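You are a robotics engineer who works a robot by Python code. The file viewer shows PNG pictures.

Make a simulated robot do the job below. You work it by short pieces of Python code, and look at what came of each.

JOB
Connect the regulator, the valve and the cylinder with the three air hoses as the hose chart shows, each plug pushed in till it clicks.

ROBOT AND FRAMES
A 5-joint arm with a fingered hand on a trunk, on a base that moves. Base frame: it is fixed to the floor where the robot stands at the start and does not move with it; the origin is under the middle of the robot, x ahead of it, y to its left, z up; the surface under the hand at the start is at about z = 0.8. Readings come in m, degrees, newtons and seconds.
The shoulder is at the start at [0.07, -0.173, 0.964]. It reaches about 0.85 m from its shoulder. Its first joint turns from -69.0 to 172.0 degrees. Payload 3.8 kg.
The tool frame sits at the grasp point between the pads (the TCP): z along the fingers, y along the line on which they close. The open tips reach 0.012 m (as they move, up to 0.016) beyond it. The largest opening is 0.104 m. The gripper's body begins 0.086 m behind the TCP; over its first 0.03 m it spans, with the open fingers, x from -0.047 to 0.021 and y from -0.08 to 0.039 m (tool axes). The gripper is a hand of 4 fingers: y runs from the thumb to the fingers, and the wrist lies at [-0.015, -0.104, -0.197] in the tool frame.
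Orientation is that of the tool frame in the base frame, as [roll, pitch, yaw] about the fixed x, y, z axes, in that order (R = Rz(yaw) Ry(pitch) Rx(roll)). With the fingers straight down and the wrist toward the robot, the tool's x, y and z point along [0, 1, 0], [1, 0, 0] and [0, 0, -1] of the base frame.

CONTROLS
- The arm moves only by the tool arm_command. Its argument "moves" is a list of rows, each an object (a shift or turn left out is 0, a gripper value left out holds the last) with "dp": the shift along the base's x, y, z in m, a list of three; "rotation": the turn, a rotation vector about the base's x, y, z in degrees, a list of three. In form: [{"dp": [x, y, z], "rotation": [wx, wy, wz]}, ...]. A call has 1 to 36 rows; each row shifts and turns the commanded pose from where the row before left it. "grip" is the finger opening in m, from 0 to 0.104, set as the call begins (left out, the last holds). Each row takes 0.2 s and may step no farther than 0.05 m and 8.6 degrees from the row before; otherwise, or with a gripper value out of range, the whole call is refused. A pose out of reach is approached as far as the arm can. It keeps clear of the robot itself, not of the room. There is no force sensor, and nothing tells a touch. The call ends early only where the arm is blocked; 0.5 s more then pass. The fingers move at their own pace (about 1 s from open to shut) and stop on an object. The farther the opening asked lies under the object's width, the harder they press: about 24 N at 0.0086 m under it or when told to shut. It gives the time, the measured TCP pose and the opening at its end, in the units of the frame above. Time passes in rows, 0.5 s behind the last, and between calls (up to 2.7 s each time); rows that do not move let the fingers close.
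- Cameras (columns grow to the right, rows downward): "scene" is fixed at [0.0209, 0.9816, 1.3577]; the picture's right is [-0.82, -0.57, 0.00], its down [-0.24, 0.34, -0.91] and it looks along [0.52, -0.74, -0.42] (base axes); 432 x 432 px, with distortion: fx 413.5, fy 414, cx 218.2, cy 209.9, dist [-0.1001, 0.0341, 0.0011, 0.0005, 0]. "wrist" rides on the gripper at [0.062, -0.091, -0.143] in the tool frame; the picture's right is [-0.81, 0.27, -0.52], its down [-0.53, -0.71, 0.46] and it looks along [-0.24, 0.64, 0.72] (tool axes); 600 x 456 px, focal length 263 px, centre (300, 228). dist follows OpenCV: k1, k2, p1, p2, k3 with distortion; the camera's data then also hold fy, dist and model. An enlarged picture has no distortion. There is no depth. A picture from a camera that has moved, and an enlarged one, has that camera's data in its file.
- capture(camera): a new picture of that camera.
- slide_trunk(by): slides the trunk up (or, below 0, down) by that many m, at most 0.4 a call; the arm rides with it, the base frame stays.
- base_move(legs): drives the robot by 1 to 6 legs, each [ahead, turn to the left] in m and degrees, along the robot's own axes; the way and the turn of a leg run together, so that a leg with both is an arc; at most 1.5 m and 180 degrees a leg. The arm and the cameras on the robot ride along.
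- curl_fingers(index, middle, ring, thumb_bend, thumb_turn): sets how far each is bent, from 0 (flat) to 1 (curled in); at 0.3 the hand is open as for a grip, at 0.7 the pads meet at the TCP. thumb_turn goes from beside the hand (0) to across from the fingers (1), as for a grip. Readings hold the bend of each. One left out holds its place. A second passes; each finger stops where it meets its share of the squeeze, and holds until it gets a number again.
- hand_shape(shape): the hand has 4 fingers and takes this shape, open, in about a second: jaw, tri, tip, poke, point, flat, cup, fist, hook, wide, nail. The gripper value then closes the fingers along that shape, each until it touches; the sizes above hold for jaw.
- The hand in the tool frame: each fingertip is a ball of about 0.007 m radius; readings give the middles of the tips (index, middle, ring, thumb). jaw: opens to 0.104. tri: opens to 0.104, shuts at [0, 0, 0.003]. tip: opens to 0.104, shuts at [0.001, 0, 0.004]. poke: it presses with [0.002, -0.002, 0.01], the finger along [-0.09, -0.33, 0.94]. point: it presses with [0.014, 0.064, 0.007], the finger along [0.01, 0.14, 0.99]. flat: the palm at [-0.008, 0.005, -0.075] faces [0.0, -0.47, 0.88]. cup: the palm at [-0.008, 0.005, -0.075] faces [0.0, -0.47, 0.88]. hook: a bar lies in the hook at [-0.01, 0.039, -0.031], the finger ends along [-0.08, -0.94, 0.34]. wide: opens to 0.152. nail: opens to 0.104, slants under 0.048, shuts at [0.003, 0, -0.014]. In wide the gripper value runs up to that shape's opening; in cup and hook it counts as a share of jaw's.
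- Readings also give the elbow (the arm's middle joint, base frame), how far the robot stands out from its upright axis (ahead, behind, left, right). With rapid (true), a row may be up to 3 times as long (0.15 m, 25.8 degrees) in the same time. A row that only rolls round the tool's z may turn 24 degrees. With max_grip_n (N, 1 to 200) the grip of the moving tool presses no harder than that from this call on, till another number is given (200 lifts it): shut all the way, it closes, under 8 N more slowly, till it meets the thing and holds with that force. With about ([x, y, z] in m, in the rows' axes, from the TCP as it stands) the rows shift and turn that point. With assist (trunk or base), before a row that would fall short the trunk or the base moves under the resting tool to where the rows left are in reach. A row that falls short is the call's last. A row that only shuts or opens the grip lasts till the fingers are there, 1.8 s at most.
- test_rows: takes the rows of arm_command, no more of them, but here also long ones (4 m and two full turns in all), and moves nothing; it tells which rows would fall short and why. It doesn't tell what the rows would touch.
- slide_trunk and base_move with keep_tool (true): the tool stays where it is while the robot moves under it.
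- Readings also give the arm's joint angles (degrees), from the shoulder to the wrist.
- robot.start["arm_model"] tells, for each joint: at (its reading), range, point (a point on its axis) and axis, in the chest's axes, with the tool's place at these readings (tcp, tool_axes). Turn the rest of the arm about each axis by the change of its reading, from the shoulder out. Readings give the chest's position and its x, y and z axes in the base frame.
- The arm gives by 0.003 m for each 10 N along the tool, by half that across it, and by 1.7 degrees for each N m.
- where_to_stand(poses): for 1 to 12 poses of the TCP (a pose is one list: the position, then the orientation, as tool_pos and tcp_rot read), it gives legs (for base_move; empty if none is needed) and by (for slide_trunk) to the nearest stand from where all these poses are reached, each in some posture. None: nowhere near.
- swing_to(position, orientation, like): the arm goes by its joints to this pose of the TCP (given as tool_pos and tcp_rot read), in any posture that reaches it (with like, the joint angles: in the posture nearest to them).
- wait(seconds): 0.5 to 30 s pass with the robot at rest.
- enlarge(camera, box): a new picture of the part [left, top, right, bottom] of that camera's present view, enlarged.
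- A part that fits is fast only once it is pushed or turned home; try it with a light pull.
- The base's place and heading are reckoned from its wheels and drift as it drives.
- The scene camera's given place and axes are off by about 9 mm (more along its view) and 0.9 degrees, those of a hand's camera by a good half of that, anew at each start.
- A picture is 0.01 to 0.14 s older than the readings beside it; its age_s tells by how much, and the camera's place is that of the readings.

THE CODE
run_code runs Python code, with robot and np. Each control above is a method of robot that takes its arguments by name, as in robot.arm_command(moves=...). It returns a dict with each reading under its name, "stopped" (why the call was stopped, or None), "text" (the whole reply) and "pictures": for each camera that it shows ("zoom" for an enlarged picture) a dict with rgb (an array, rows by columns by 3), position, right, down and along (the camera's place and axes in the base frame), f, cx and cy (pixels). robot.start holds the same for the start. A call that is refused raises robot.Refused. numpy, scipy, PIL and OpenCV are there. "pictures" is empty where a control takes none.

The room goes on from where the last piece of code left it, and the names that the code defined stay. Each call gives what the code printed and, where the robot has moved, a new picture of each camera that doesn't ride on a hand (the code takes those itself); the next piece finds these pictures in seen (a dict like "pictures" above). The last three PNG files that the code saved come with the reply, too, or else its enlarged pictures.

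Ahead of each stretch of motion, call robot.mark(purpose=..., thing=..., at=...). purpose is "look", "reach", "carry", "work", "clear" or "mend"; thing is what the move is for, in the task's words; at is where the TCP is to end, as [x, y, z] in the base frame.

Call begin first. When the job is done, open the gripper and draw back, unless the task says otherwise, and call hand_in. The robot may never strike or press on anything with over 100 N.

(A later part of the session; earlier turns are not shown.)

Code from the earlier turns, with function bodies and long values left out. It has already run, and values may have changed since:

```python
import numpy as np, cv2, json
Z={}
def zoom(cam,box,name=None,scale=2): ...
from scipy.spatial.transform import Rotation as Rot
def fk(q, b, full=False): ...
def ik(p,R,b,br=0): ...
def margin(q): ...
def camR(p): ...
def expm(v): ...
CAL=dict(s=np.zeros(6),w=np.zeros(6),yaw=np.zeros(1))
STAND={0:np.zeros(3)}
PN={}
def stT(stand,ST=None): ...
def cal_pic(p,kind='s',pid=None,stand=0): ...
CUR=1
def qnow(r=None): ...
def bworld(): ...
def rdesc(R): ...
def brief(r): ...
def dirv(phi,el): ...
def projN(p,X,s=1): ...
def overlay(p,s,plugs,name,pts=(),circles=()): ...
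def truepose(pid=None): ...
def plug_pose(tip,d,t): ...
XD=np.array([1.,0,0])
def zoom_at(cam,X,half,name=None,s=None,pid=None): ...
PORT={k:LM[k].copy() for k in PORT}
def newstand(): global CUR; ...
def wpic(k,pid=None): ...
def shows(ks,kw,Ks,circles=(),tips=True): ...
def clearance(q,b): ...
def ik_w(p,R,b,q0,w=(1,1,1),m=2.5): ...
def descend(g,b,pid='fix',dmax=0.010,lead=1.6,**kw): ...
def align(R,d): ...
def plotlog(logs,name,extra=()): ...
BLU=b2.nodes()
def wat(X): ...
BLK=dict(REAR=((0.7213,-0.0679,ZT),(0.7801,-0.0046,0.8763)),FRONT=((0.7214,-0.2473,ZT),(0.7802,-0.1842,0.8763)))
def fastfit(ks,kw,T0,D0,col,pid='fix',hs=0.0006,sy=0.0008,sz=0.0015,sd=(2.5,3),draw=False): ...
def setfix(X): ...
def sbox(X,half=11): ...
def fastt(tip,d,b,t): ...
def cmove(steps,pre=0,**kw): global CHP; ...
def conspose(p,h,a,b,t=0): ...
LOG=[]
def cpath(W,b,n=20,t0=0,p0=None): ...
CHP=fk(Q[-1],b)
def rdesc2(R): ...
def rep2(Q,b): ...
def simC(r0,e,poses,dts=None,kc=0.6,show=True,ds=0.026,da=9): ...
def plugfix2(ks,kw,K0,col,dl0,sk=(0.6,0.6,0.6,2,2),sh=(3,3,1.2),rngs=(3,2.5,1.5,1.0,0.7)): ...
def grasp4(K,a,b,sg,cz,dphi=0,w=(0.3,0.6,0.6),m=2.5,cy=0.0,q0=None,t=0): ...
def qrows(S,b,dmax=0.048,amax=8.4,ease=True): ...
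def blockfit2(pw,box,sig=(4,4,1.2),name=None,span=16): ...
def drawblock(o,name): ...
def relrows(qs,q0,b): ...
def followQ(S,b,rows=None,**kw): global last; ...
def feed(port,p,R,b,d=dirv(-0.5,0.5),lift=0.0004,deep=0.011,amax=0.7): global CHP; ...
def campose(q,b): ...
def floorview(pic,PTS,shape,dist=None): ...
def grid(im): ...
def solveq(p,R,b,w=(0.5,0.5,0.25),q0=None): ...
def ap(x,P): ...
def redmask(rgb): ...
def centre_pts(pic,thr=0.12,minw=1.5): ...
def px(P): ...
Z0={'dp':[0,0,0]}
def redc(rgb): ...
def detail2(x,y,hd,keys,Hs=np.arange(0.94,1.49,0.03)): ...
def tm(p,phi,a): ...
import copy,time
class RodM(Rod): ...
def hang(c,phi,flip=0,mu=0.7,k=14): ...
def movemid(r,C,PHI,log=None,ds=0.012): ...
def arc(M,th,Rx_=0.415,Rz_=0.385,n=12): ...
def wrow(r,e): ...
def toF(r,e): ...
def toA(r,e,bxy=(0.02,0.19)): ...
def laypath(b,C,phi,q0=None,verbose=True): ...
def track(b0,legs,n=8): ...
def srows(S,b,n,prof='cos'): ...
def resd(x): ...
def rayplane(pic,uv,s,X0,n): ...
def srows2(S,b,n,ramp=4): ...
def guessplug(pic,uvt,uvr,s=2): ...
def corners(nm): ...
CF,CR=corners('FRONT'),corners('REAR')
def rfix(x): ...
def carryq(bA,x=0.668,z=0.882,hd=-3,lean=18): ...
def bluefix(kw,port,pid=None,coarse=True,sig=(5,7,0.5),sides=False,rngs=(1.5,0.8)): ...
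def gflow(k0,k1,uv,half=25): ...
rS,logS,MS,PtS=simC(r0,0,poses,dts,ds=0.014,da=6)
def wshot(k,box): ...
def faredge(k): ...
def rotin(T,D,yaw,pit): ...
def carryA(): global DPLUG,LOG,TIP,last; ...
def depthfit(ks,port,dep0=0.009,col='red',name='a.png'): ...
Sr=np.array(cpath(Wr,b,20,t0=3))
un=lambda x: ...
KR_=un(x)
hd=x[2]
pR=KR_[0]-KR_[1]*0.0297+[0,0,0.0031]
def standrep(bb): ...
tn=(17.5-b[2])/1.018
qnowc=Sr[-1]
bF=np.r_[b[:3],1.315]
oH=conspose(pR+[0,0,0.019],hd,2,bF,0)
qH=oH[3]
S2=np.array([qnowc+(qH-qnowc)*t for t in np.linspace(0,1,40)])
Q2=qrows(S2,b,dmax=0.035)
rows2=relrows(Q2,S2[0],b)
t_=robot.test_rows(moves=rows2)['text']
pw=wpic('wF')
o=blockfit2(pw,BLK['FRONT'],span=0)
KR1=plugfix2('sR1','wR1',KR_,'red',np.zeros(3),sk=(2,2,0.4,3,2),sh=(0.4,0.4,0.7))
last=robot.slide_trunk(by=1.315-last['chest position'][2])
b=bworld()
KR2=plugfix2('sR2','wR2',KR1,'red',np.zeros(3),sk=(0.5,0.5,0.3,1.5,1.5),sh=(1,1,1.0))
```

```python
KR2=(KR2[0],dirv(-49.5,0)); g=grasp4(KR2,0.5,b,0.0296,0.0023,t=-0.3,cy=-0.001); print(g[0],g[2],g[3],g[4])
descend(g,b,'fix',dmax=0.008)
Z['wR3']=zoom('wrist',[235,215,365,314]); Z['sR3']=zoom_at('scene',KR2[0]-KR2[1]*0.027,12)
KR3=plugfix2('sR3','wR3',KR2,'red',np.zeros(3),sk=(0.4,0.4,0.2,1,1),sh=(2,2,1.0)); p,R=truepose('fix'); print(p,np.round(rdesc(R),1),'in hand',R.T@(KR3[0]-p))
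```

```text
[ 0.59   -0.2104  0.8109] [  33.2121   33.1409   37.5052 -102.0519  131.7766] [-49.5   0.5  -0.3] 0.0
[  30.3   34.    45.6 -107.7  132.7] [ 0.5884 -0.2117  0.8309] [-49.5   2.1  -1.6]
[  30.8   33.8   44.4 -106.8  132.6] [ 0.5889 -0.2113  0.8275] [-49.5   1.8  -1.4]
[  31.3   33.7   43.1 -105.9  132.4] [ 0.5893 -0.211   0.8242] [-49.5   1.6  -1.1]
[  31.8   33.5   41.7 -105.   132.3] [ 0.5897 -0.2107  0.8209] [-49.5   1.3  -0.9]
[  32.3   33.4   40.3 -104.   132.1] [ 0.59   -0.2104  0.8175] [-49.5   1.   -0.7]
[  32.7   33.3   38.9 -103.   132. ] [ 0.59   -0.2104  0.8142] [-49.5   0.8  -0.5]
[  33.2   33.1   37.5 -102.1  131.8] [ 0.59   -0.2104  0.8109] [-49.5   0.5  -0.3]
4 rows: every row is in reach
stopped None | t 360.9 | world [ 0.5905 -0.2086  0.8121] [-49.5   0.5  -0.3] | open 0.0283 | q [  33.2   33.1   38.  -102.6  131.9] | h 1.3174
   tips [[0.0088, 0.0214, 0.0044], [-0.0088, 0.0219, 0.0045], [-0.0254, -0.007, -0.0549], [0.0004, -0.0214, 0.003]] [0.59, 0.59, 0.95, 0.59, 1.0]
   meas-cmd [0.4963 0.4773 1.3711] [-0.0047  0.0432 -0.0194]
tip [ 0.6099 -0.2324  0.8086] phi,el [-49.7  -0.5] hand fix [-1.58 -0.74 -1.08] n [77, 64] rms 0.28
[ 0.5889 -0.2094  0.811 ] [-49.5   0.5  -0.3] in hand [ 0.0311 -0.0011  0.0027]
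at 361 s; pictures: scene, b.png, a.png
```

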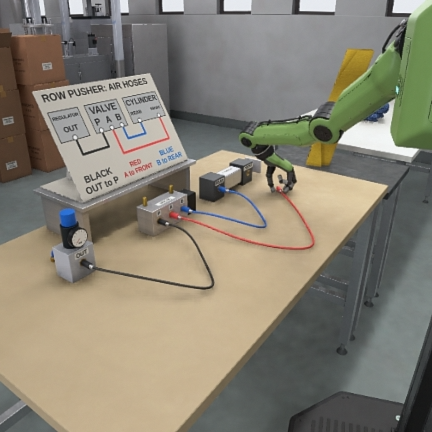

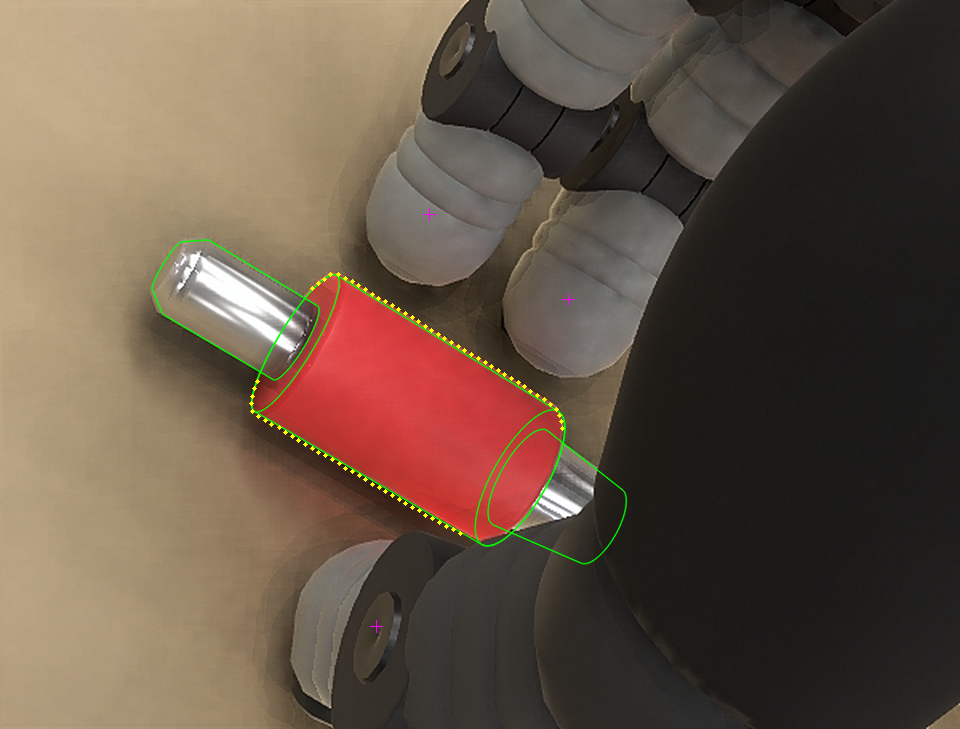

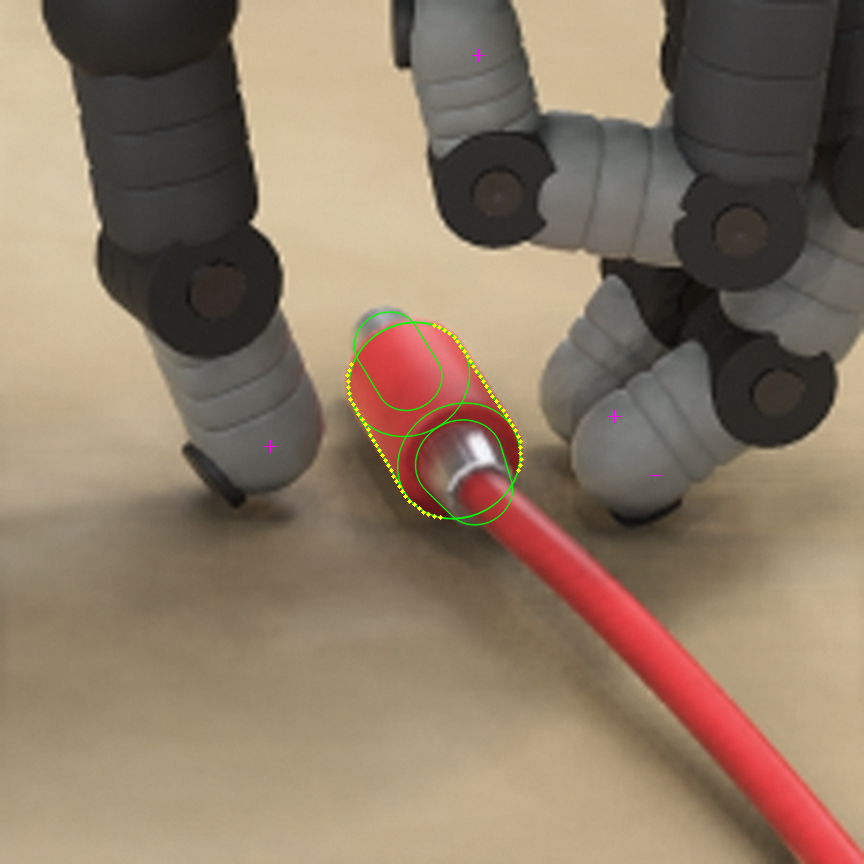

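```python
Rs,_=stT(CUR); dp=Rs.T@(dirv(-49.5,0)*0.0016)
last=robot.arm_command(moves=[{'dp':list(dp)}]+[Z0]*3,grip=0,max_grip_n=6); brief(last); PN.pop('fix',None)
Z['wR4']=zoom('wrist',[235,215,365,314]); Z['sR4']=zoom_at('scene',KR2[0]-KR2[1]*0.027,12)
KRc=plugfix2('sR4','wR4',KR3,'red',np.array([-0.0005,-0.0005,0.0]),sk=(1.5,1.5,0.2,4,1.5),sh=(1.2,1.2,0.5)); p,R=truepose('fix'); print(p,np.round(rdesc(R),1))
TIP=R.T@(KRc[0]-p); DPLUG=R.T@KRc[1]; print('in hand',TIP,DPLUG,'axis at x=0',(TIP-DPLUG*TIP[0]/DPLUG[0])*1000)
```

```text
stopped None | t 362.2 | world [ 0.5926 -0.2096  0.8118] [-49.4   0.6  -0.1] | open 0.0115 | q [  33.5   33.2   37.5 -102.1  131.8] | h 1.3173
   tips [[0.0092, 0.0104, 0.0034], [-0.0084, 0.0095, 0.0039], [-0.0249, -0.0072, -0.0555], [0.0, -0.0169, 0.003]] [0.68, 0.68, 0.96, 0.64, 1.0]
tip [ 0.608  -0.2311  0.8085] phi,el [-47.3   2. ] hand fix [ 0.85  0.05 -0.15] n [8, 11] rms 0.52
[ 0.5935 -0.2095  0.8117] [-49.4   0.6  -0.1]
in hand [0.0258 0.003  0.0034] [ 0.999  -0.0363 -0.0243] axis at x=0 [0.     3.9243 4.0516]
at 362 s; pictures: scene, b.png, a.png
```

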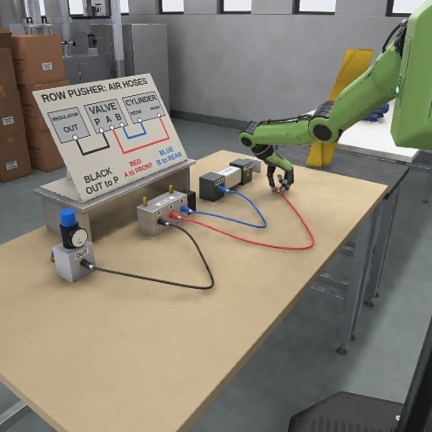

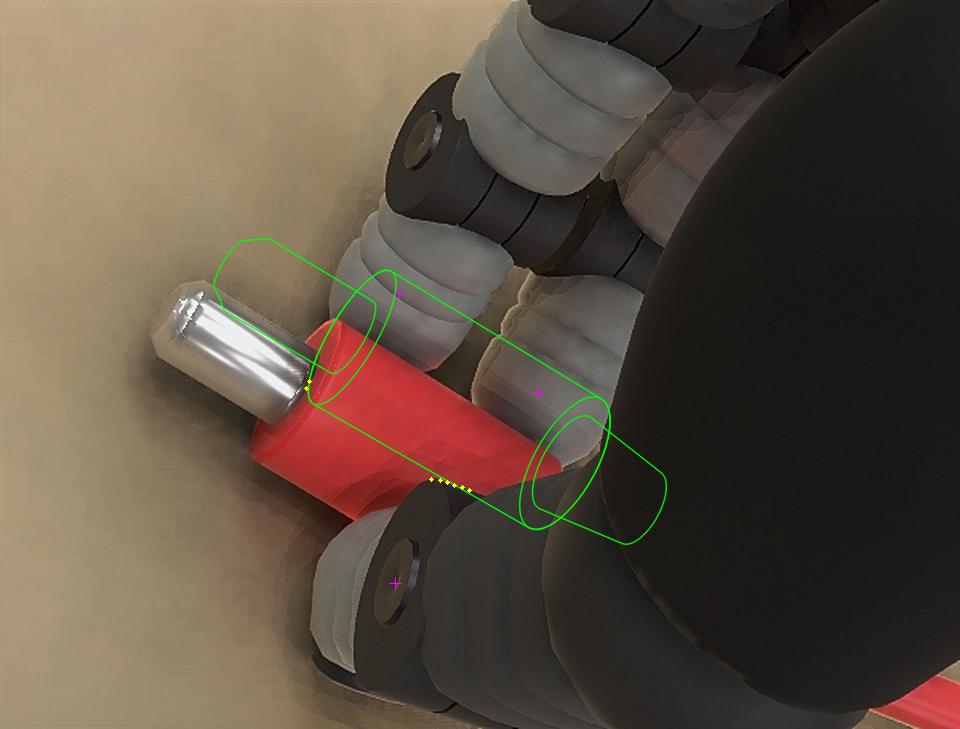

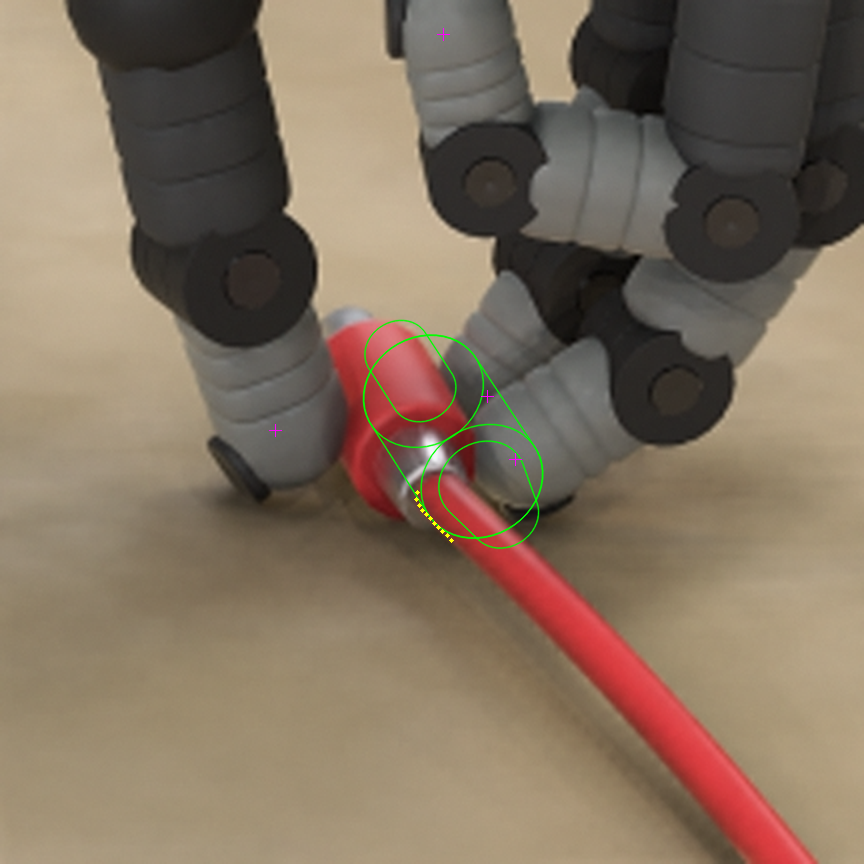

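```python
PN.pop('fix',None); p,R=truepose(); K0_=(KR3[0]-R[:,1]*0.0042,dirv(-50,0))
KRc=plugfix2('sR4','wR4',K0_,'red',np.array([-0.001,-0.0007,-0.0003]),sk=(1.5,1.5,0.2,4,1.5),sh=(1.5,1.5,0.5)); p,R=truepose('fix'); print(p,np.round(rdesc(R),1))
TIP=R.T@(KRc[0]-p); DPLUG=R.T@KRc[1]; print('in hand',TIP,DPLUG,'axis at x=0',(TIP-DPLUG*TIP[0]/DPLUG[0])*1000)
```

```text
tip [ 0.6136 -0.2295  0.8086] phi,el [-50.6  -0.7] hand fix [-1.64 -0.78 -0.17] n [50, 39] rms 0.24
[ 0.591  -0.2104  0.8117] [-49.4   0.6  -0.1]
in hand [ 0.0292 -0.0047  0.0034] [0.9995 0.0208 0.0221] axis at x=0 [ 0.     -5.3513  2.714 ]
at 362 s; pictures: b.png, a.png
```

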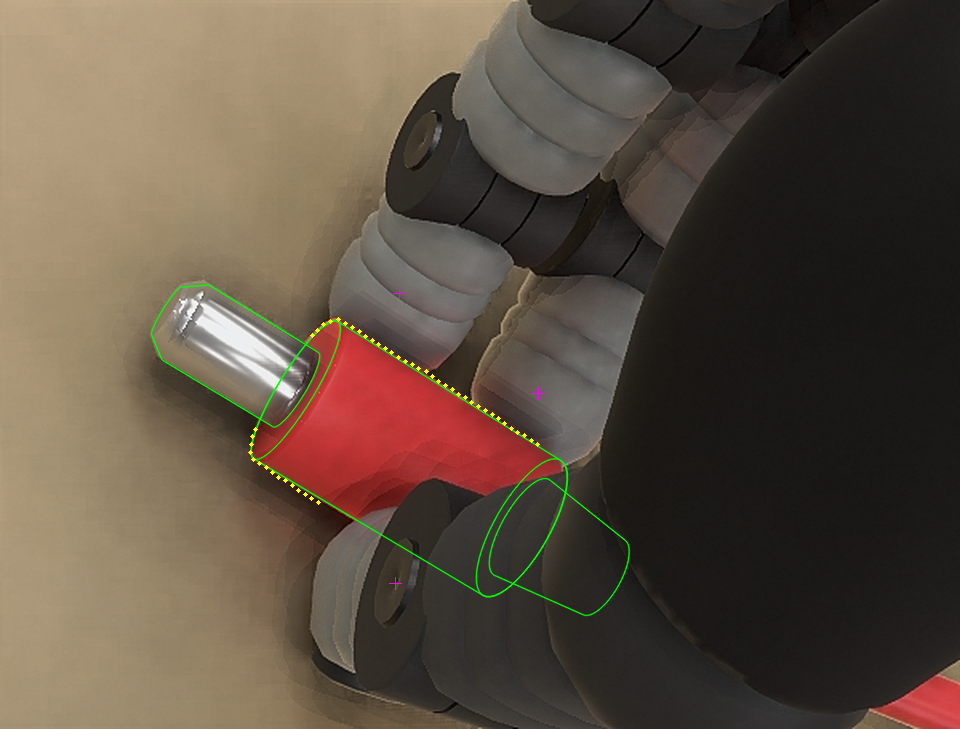

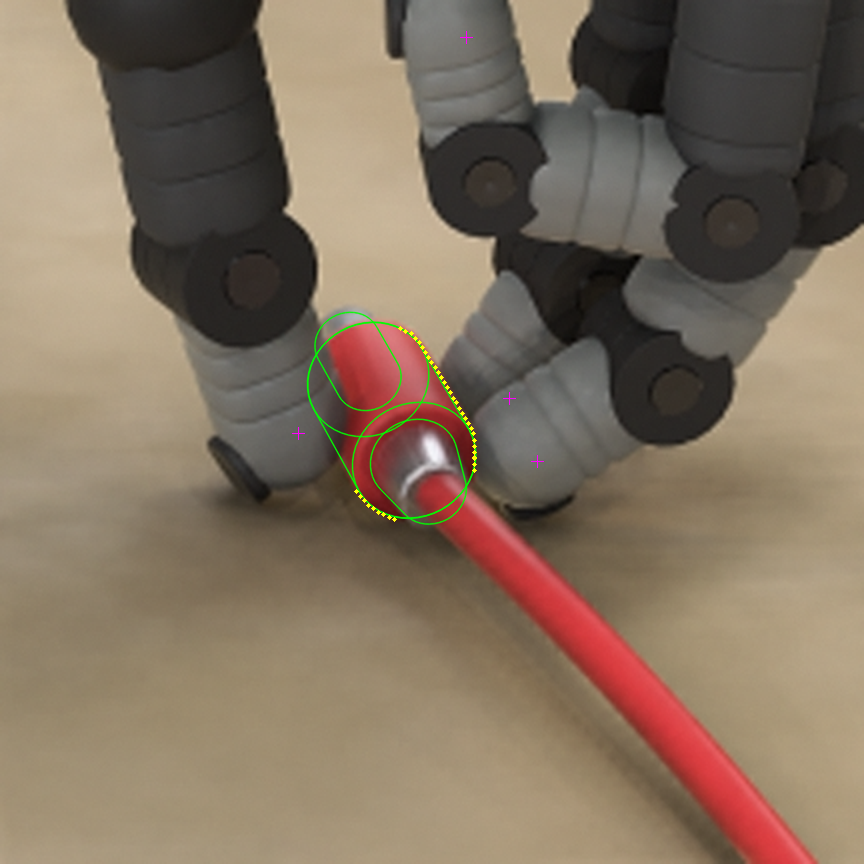

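```python
def tri2(obs):
    A_=np.zeros((3,3)); c_=np.zeros(3)
    for pic,uv,s in obs:
        d=pic['along']+pic['right']*(uv[0]/s-pic['cx'])/pic['f']+pic['down']*(uv[1]/s-pic['cy'])/pic['f']; d=d/np.linalg.norm(d); P_=np.eye(3)-np.outer(d,d); A_+=P_; c_+=P_@pic['position']
    return np.linalg.solve(A_,c_)
# wrist camera pose when wR0 was taken (its own reading, moved to the world)
w0=dict(Z['wR0']); Rs,ts=stT(CUR); Rc=Rs@camR(w0); o_=Rs@np.array(w0['position'])+ts+Rc@CAL['w'][:3]; Rc=Rc@expm(CAL['w'][3:]); w0.update(position=o_,right=Rc[:,0],down=Rc[:,1],along=Rc[:,2])
st=cal_pic(Z['s_t']); print('plate bottom',tri2([(w0,(51,397),1.6),(st,(388,671),2)]).round(3),'top',tri2([(w0,(19,327),1.6),(st,(395,540),2)]).round(3))
FIXP=PN['fix'].copy(); b=bworld(); p,R=truepose('fix'); qG=ik_w(p,R,b,qnow(),m=0.0); d0=rdesc2(R); print(qG,b)
q1=conspose(p+[0.001,-0.0005,0.0135],d0[0]+0.5,3,b,0)[3]; rowsT=relrows([q1],qG,b)
Tn,Dn=TIP.copy(),DPLUG.copy(); TIP,DPLUG=rotin(Tn+[0,0.001,0],Dn,-4,2); tgt=PORT['FRONT']+[-0.008,0,0.0008]; t=fastt(tgt,dirv(-1,1.5),b,7); pe,Re=plug_pose(tgt,dirv(-1,1.5),t); he=rdesc2(Re); TIP,DPLUG=Tn,Dn; print(pe,he)
Wc=[[*fk(q1,b)[0],d0[0]+0.5,3],[0.612,-0.215,0.839,-39,7],[0.648,-0.221,0.848,-19,7],[*pe,he[0],he[1]]]
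Sc=np.array(cpath(Wc,b,30)); Sc[0]=q1; Qc=qrows(Sc,b,dmax=0.03,amax=8.0); rep2([q1]+list(Qc),b); print(robot.test_rows(moves=rowsT+relrows(Qc,q1,b))['text'][:50])
cp=campose(Sc[-1],b); print([projN(cp,CF[k],1)[0].round() for k in CF if k[2]==1],cp['position'])
rF=copy.deepcopy(rS); rF.follow(0,[(PORT['A']+XD*0.0138,align(rF.plug(0)[1],XD))]); rF.follow(1,[(KRc[0],align(rF.plug(1)[1],KRc[1]))])
_=simC(rF,1,[fk(q,b) for q in [qG,q1]+list(Qc)+[Qc[-1]]],[0,1.5]+[0.2]*len(Qc)+[1.0],ds=0.014,da=6); plotlog(_[1],'a.png',extra=[BLU])
```

```text
plate bottom [ 0.717 -0.298  0.817] top [ 0.717 -0.298  0.865]
[  33.2714   33.1813   37.5976 -102.0348  131.7077] [ 0.0439  0.1812 18.3244  1.3173]
[ 0.6838 -0.2198  0.8433] (np.float64(4.238867794645658), np.float64(1.2709477542636154), np.float64(5.468386322654126))
[  30.   34.   45. -106.  133.] [ 0.592 -0.211  0.825] [-49.   3.  -1.] elbow [ 0.38 -0.08  1.09] clear 0.011
[  28.   34.   51. -106.  132.] [ 0.599 -0.213  0.831] [-46.   5.   0.] elbow [ 0.37 -0.09  1.08] clear 0.017
[  25.   35.   57. -103.  128.] [ 0.614 -0.216  0.84 ] [-38.   7.   2.] elbow [ 0.36 -0.1   1.08] clear 0.025
[  24.   36.   58. -100.  121.] [ 0.628 -0.219  0.845] [-31.   7.   3.] elbow [ 0.36 -0.1   1.08] clear 0.029
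[ 24.  37.  59. -96. 114.] [ 0.642 -0.221  0.848] [-23.   7.   4.] elbow [ 0.36 -0.11  1.08] clear 0.032
[ 24.  37.  59. -91. 107.] [ 0.656 -0.221  0.848] [-15.   7.   4.] elbow [ 0.36 -0.11  1.08] clear 0.032
[ 26.  37.  56. -87.  99.] [ 0.668 -0.221  0.847] [-7.  5.  4.] elbow [ 0.36 -0.11  1.09] clear 0.031
[ 28.  37.  52. -83.  90.] [ 0.679 -0.22   0.845] [0. 3. 5.] elbow [ 0.37 -0.1   1.09] clear 0.021
[ 30.  37.  50. -81.  86.] [ 0.684 -0.22   0.843] [4. 1. 5.] elbow [ 0.38 -0.1   1.1 ] clear 0.012
every row is in reach
fingertips at the last pose,
[array([296., 194.]), array([244., 280.]), array([214., 132.]), array([129., 206.])] [ 0.7374 -0.1392  0.9957]
[[  0   0   0   0   0   0   0   1   1   1   1]
 [ -1  -1  -1  -1  -1  -1  -2  -2  -3  -3  -3]
 [ -2  -2  -3  -4  -5  -7  -8  -9 -10 -11 -10]
 [  0  -1  -1  -1  -1  -2  -2  -2  -2  -3  -5]]
  rows 11 max My 3.1 max M 11.1 creep max/end 4.5 -4.5 other end [0.734 0.203 0.841] [0. 0.]
at 362 s; pictures: scene, a.png
```

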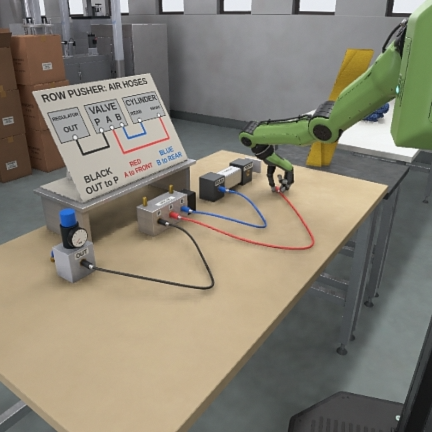

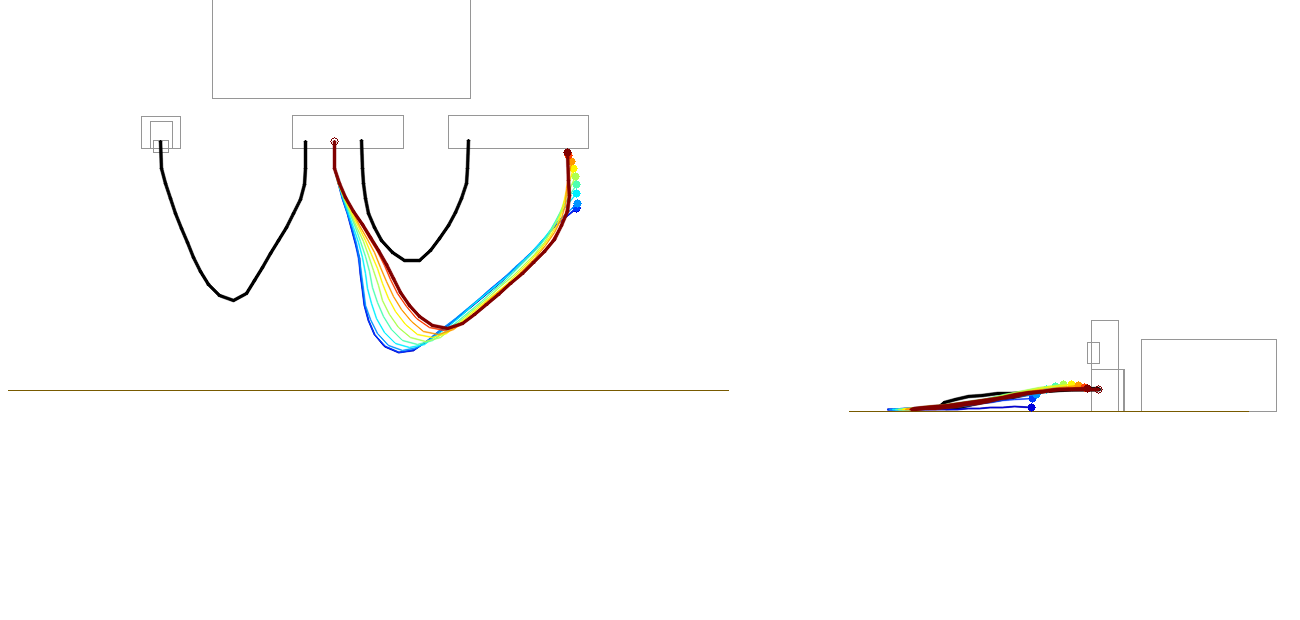

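```python
WBP=[215,195,365,309]; WBK=[100,110,340,292]
def carryF():
    global last,TIP,DPLUG,LOG
    LOG={}; PN.pop('fix',None)
    last=robot.arm_command(moves=rowsT); t1=last['time_s']; wshot('t1',WBP)
    last=robot.wait(seconds=1.0); t2=last['time_s']; wshot('t2',WBP)
    try: e1,e2=faredge('t1'),faredge('t2'); rate=(e2[0]-e1[0])/(t2-t1); LOG['test']=(e1,e2,t2-t1,rate)
    except Exception as ex: rate=9; LOG['test']=str(ex)
    if rate>0.2: last=robot.arm_command(moves=relrows([qG],q1,b)); return 'creeps; set down'
    o=fastfit(None,'t2',TIP,DPLUG,'red',pid=None,sy=0.0015,sz=0.0005,sd=(3,2)); LOG['f1']=o
    if o['n'][0]>=15 and o['rms']<1: TIP,DPLUG=o['T'],o['D']
    TIP,DPLUG=rotin(TIP,DPLUG,-3.5,1.5)
    e=0.5*(np.array([0,0,-0.0012])+truepose()[0]+[-0.0008,-0.0007,0]-fk(q1,b)[0]); tgt=PORT['FRONT']+[-0.008,0,0.0008]; d=dirv(-1,1.5)
    t=fastt(tgt-e,d,b,5.5); qe=ik(*plug_pose(tgt-e,d,t),b)[0]; pend,Rend=plug_pose(tgt,d,t); LOG['qe']=(qe,t,e)
    if not np.isfinite(qe).all() or margin(qe)<2: last=robot.arm_command(moves=relrows([qG],q1,b)); return 'no pose'
    S_=Sc+(qe-Sc[-1])*np.linspace(0,1,len(Sc))[:,None]
    last=robot.arm_command(moves=relrows(qrows(S_,b,dmax=0.03,amax=8.2),q1,b),grip=0.0,max_grip_n=8); LOG['appr']=(last['time_s'],last['opening'])
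    if last['opening']<0.007 or last['stopped'] or 'short' in last['text']: return 'after approach: '+last['text'][:300]
    wshot('f2',WBP); Z['f2k']=robot.enlarge(camera='wrist',box=WBK)['pictures']['zoom']; Z['sf2']=robot.enlarge(camera='scene',box=sbox(pend-XD*0.003))['pictures']['zoom']
    X=0.5*(truepose()[0]+[-0.0008,-0.0007,0]+pend); setfix(X)
    try:
        ob=blockfit2(wpic('f2k','fix'),BLK['FRONT'],sig=(1.5,1.5,0.6),span=0); LOG['b2']=ob
        if ob['n']>=20 and ob['rms']<2.5 and np.abs(ob['dl']).max()<0.0035: setfix(X+ob['dl'])
    except Exception as ex: LOG['b2']=str(ex)
    o=fastfit('sf2','f2',TIP,DPLUG,'red',sy=0.0015,sz=0.002,sd=(6,5)); LOG['f2']=o
    if o['n'][0]<10 or o['rms']>1.2: return 'plug fit poor'
    TIP,DPLUG=o['T'],o['D']; p,R=truepose('fix'); p=p+o['dl']; R=expm(0.5*Rot.from_matrix(Rend@R.T).as_rotvec())@R; tip=p+R@TIP; LOG['tip']=((tip-PORT['FRONT'])*1000,R@DPLUG)
    if np.abs((tip-PORT['FRONT'])[1:]).max()>0.008: return 'tip far off'
    feed('FRONT',p,R,b,deep=0.013); return 'fed'
robot.mark(purpose='carry',thing='red hose: second plug to cylinder port FRONT',at=wat([0.70,-0.219,0.845]))
res_=carryF(); print(res_)
for k,v in LOG.items():
    print(k, {a_:v[a_] for a_ in v if a_ in('dl','n','rms','coarse','area','T','D','c')} if isinstance(v,dict) else v)
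brief(last); print(last['chest axes'][2])
Z['wz']=zoom('wrist',WBP,'b.png',1.6); Z['sz']=zoom_at('scene',PORT['FRONT']-XD*0.018,10); overlay(cal_pic(Z['sz']),2,[(PORT['FRONT']+XD*0.0085,XD)],'a.png')
```

```text
stopped None | t 367.9 | world [ 0.6954 -0.219   0.8443] [2.  2.  7.2] | open 0.0096 | q [ 33.6  36.2  44.3 -79.2  86. ] | h 1.3173
   tips [[0.0086, 0.01, 0.0045], [-0.0084, 0.0095, 0.0039], [-0.0251, -0.0045, -0.0668], [-0.0008, -0.0151, 0.0028]] [0.67, 0.68, 1.0, 0.64, 1.0]
   meas-cmd [-1.1027 -0.2792 -0.1037] [-0.2179 -0.0451 -0.2332]
stopped None | t 368.8 | world [ 0.702  -0.2213  0.8437] [1.5 1.8 8.9] | open 0.0077 | q [ 37.9  36.   37.3 -76.4  84.3] | h 1.317
   tips [[0.0091, 0.0091, 0.003], [-0.0079, 0.0101, 0.0042], [-0.025, -0.0054, -0.065], [-0.0024, -0.0156, 0.0026]] [0.69, 0.68, 1.0, 0.65, 1.0]
   meas-cmd [-2.938  -2.7787 -0.8167] [-0.0131  0.2529 -0.3676]
fed
test ((np.float64(-16.03927610799615), np.float64(2.1845592786257426), np.int64(23)), (np.float64(-15.99389204086721), np.float64(1.8468213622408252), np.int64(23)), 1.0, np.float64(0.04538406712894094))
f1 {'T': array([ 0.0287, -0.0033,  0.0032]), 'D': array([0.9994, 0.0287, 0.0204]), 'dl': array([0., 0., 0.]), 'n': [51], 'rms': 0.20116898565839922, 'c': array([-4.1,  2.7])}
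qe (array([ 29.1719,  36.6832,  50.7194, -81.1205,  85.93  ]), np.float64(5.471706515352838), array([-0.0001, -0.0005, -0.0014]))
appr (366.7, 0.0097)
b2 {'dl': array([ 0.0003, -0.0009, -0.001 ]), 'n': 85, 'rms': 1.8056020467198173, 'coarse': (0, 0, 0)}
f2 {'T': array([ 0.0284, -0.0029,  0.0035]), 'D': array([0.9992, 0.0331, 0.0234]), 'dl': array([0.0002, 0.    , 0.0002]), 'n': [49, 32], 'rms': 0.26026986257174217, 'c': array([-3.8,  2.8])}
tip (array([-7.644 ,  0.4852, -0.696 ]), array([0.9991, 0.0432, 0.0022]))
stopped None | t 368.8 | world [ 0.702  -0.2213  0.8437] [1.5 1.8 8.9] | open 0.0077 | q [ 37.9  36.   37.3 -76.4  84.3] | h 1.317
   tips [[0.0091, 0.0091, 0.003], [-0.0079, 0.0101, 0.0042], [-0.025, -0.0054, -0.065], [-0.0024, -0.0156, 0.0026]] [0.69, 0.68, 1.0, 0.65, 1.0]
[-0.0015, -0.0004, 1.0]
at 369 s; pictures: scene, b.png, a.png
```

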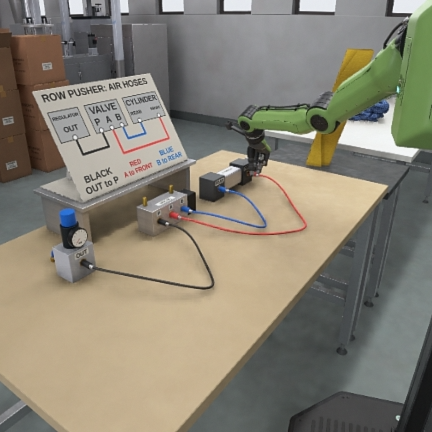

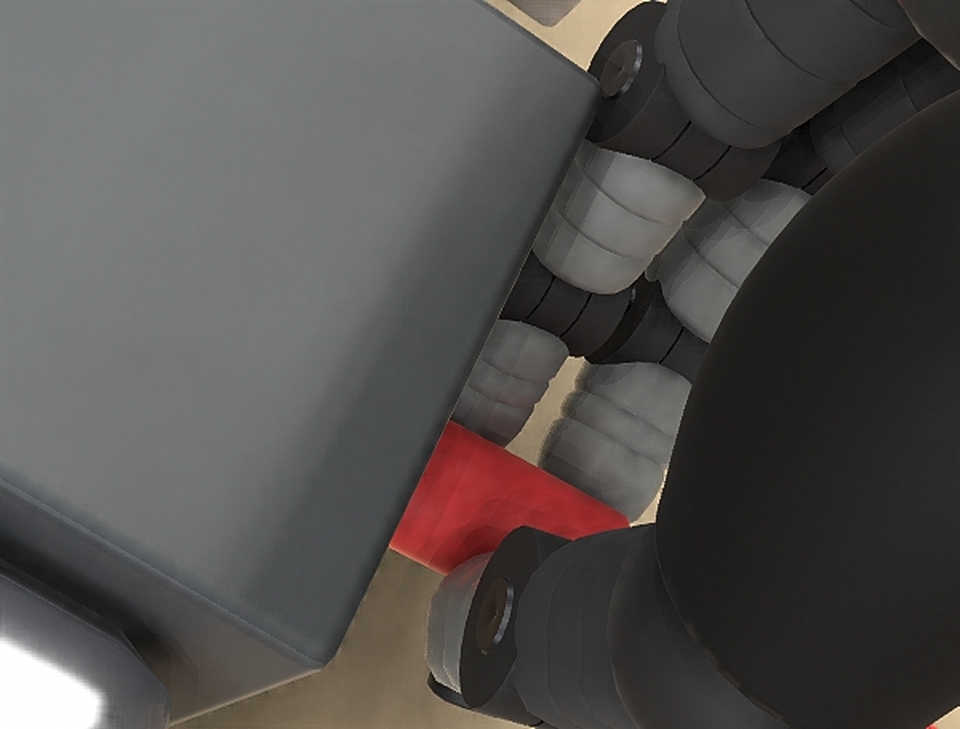

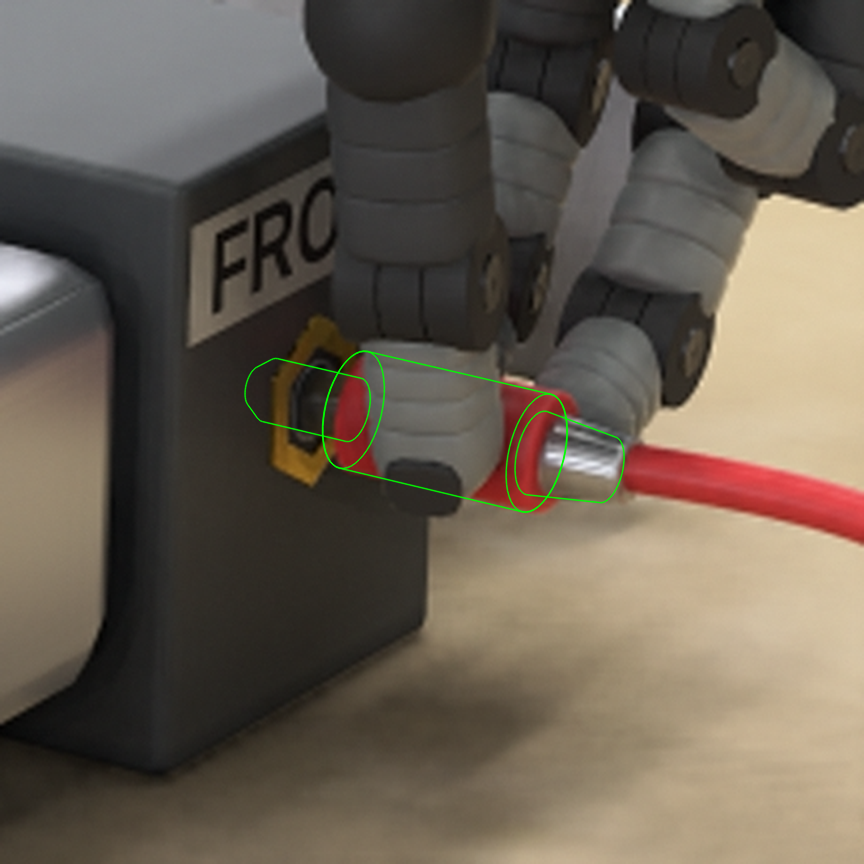

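```python
KF=depthfit('sz','FRONT',0.0072); Z['szF0']=Z['sz']; Z['fk']=zoom('wrist',WBK)
PN.pop('fix',None); ob=blockfit2(wpic('fk'),BLK['FRONT'],sig=(2.5,2.5,0.8),span=0); drawblock(ob,'t1.png'); setfix(truepose()[0]+ob['dl']); p,R=truepose('fix')
overlay(wpic('wz','fix'),1.6,[KF],'b.png',pts=[p+R@np.array(f) for f in last['fingertips']])
print(p,np.round(rdesc(R),1),'in hand',R.T@(KF[0]-p),R.T@KF[1],'commanded',CHP[0],np.round(rdesc(CHP[1]),1))
```

```text
depth, heading, el, dy, dz [ 7.22  0.5  -0.41  0.02 -0.06] n 34
block [-1.42 -0.75 -0.98] coarse (0, 0, 0) n 79 rms 1.8
[ 0.7006 -0.222   0.8427] [1.5 1.8 8.9] in hand [ 0.0274 -0.0051  0.0035] [0.9991 0.0238 0.035 ] commanded [ 0.7054 -0.2196  0.8436] [2.  2.  9.2]
at 369 s; pictures: a.png, t1.png, b.png
```

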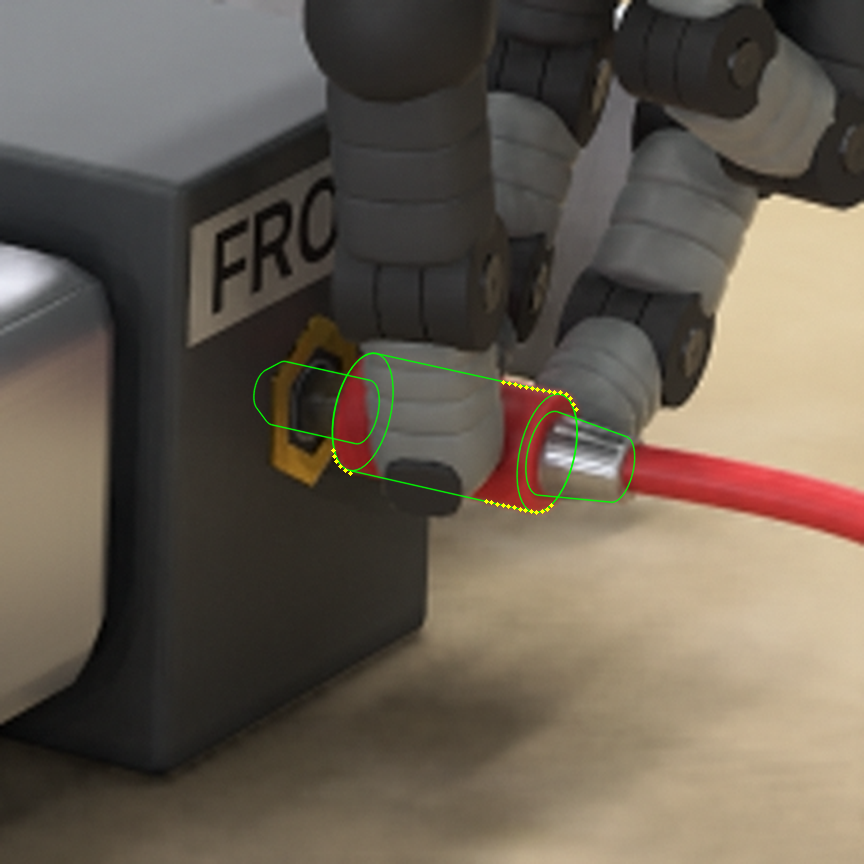

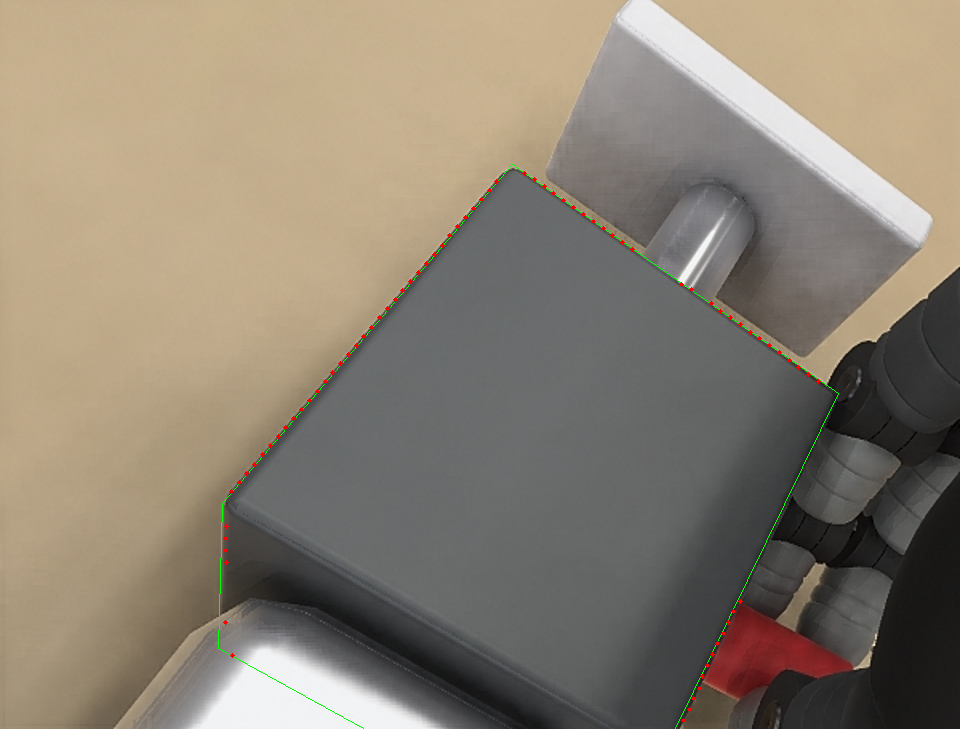

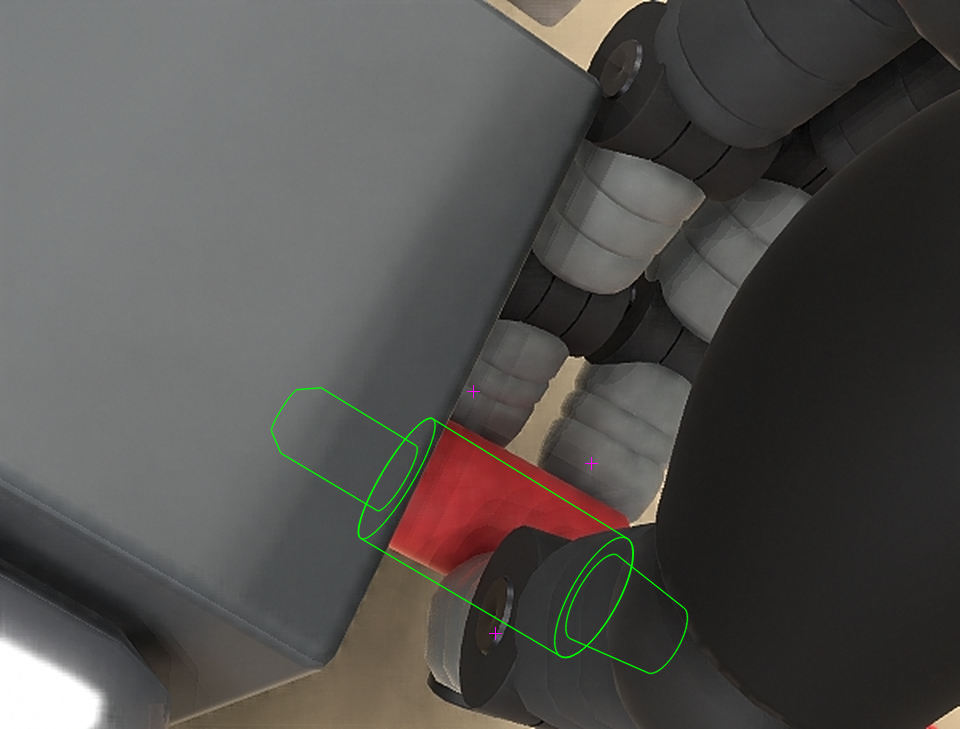

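```python
bworld0=b.copy()
robot.mark(purpose='work',thing='red plug in cylinder port FRONT: push it in till it clicks',at=wat([0.70,-0.218,0.844]))
cmove([(0.0005,0.0024,0,-1.2,0.8)]); print(last['chest axes'][2])
Z['sz']=zoom_at('scene',PORT['FRONT']-XD*0.018,10); Z['wz']=zoom('wrist',WBP); Z['fk']=zoom('wrist',WBK)
KF=depthfit('sz','FRONT',0.0085)
PN.pop('fix',None); ob=blockfit2(wpic('fk'),BLK['FRONT'],sig=(2.5,2.5,0.8),span=0); setfix(truepose()[0]+ob['dl']); p,R=truepose('fix')
overlay(wpic('wz','fix'),1.6,[KF],'b.png'); print(ob['dl'],p,np.round(rdesc(R),1),'in hand',R.T@(KF[0]-p),R.T@KF[1])
```

```text
stopped None | t 369.6 | world [ 0.7022 -0.219   0.844 ] [0.6 2.4 8.8] | open 0.0073 | q [ 37.1  35.9  38.6 -76.9  85.9] | h 1.317
   tips [[0.0096, 0.0091, 0.0044], [-0.0079, 0.0101, 0.0042], [-0.025, -0.0054, -0.065], [-0.0008, -0.014, 0.0025]] [0.68, 0.68, 1.0, 0.65, 1.0]
   meas-cmd [-0.2977 -0.1714  0.2947] [-0.0461  0.2268  0.2892]
   commanded [ 0.7059 -0.2172  0.8436] [0.8 2.8 9.1] lag mm [-3.7 -1.9  0.3] chest ['chest position: [0.0499, 0.1724, 1.317]']
[-0.0012, -0.0006, 1.0]
depth, heading, el, dy, dz [ 9.1  -0.06  0.88  0.05 -0.13] n 36
[-0.001  -0.0017 -0.0012] [ 0.7012 -0.2208  0.8427] [0.6 2.4 8.8] in hand [ 0.0286 -0.0043  0.0036] [0.9996 0.016  0.0237]
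at 370 s; pictures: scene, a.png, b.png
```

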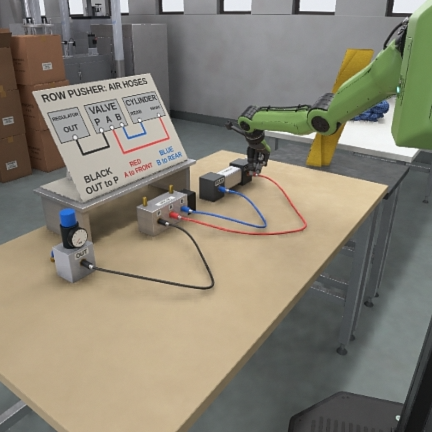

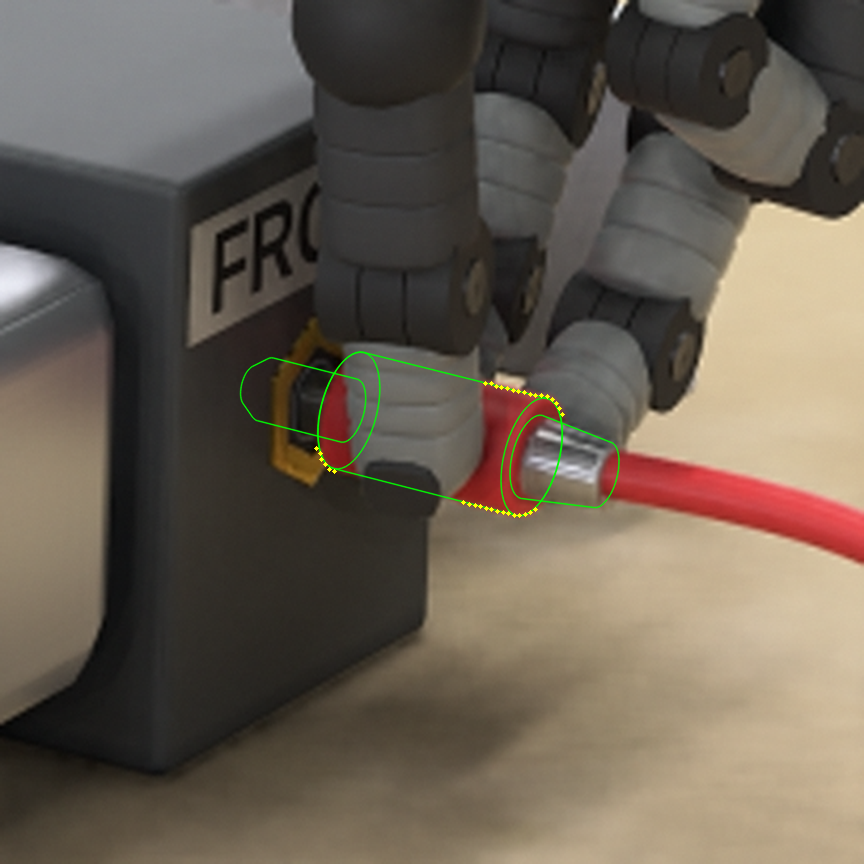

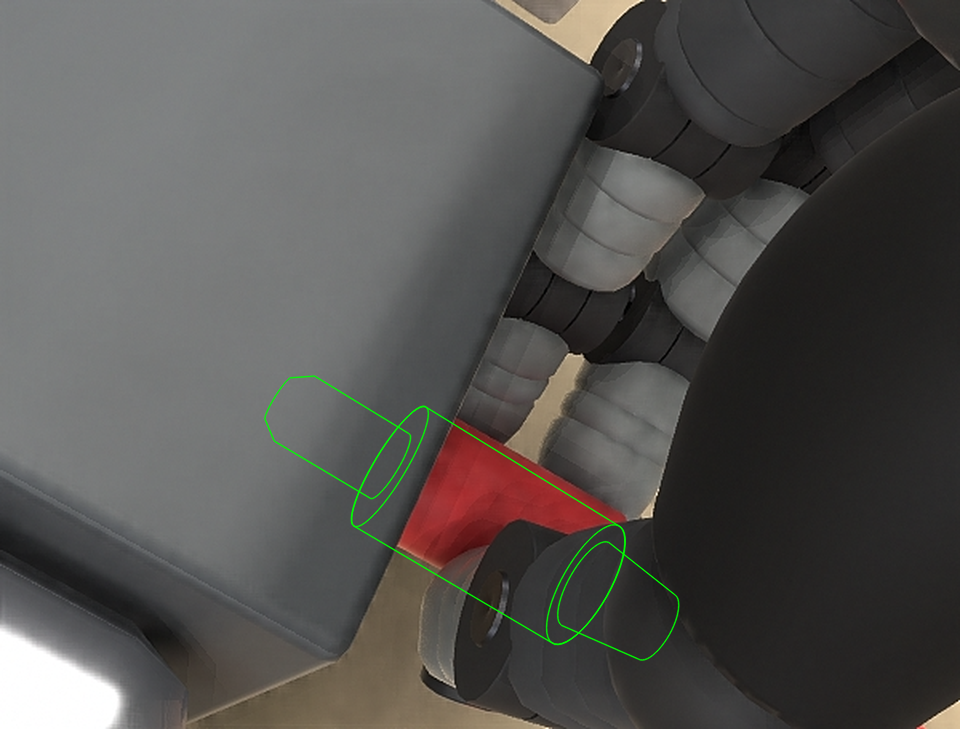

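```python
cmove([(-0.0042,-0.0022,0)]); print(last['chest axes'][2])
tg=np.array([0.6951,-0.2181,0.8439])-CHP[0]
cmove([(*(tg/2),-0.4,0.6),(*(tg/2),-0.4,0.6)],pre=1,grip=0.021); print(last['chest axes'][2])
Z['sz']=zoom_at('scene',PORT['FRONT']-XD*0.018,10); Z['wz']=zoom('wrist',WBP); Z['fk']=zoom('wrist',WBK)
KF=depthfit('sz','FRONT',0.009)
PN.pop('fix',None); ob=blockfit2(wpic('fk'),BLK['FRONT'],sig=(2.5,2.5,0.8),span=0); setfix(truepose()[0]+ob['dl']); p,R=truepose('fix')
overlay(wpic('wz','fix'),1.6,[KF],'b.png',pts=[p+R@np.array(f) for f in last['fingertips']]); T_,D_=R.T@(KF[0]-p),R.T@KF[1]; print(ob['dl'],p,np.round(rdesc(R),1),'in hand',T_,'axis at x=0',(T_-D_*T_[0]/D_[0])*1000)
```

```text
stopped None | t 370.0 | world [ 0.7    -0.219   0.8436] [0.6 2.8 8. ] | open 0.0073 | q [ 35.5  36.1  41.3 -77.8  86.9] | h 1.3161
   tips [[0.0096, 0.0091, 0.0044], [-0.0079, 0.0101, 0.0042], [-0.025, -0.0054, -0.065], [-0.0004, -0.0139, 0.0031]] [0.68, 0.68, 1.0, 0.65, 1.0]
   meas-cmd [ 2.0149  2.2402 -0.3572] [ 0.0401 -0.456  -0.0365]
   commanded [ 0.7017 -0.2194  0.8436] [0.8 2.8 8.3] lag mm [-1.7  0.4 -0. ] chest ['chest position: [0.0508, 0.1721, 1.3161]']
[-0.0001, -0.0006, 1.0]
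stopped None | t 371.7 | world [ 0.6948 -0.217   0.8459] [-0.2  4.   6.7] | open 0.0216 | q [ 31.7  36.2  47.5 -80.1  89.9] | h 1.3161
   tips [[0.0087, 0.0183, 0.004], [-0.0079, 0.0173, 0.0036], [-0.0258, -0.0073, -0.0557], [0.0001, -0.0181, 0.0025]] [0.62, 0.62, 0.95, 0.62, 1.0]
   meas-cmd [1.4209 0.6622 2.0178] [ 0.1215 -0.0187  0.0257]
   commanded [ 0.6951 -0.2181  0.8439] [0.  4.  6.8] lag mm [-0.3  1.1  2. ] chest ['chest position: [0.0509, 0.1725, 1.3161]']
[0.0001, -0.0002, 1.0]
depth, heading, el, dy, dz [ 9.81 -0.31  1.09  0.08 -0.23] n 30
[ 0.0001 -0.0007 -0.0014] [ 0.6949 -0.2177  0.8445] [-0.2  4.   6.7] in hand [ 0.0353 -0.0014  0.0063] axis at x=0 [ 0.     -1.7095  4.4506]
at 372 s; pictures: scene, a.png, b.png
```

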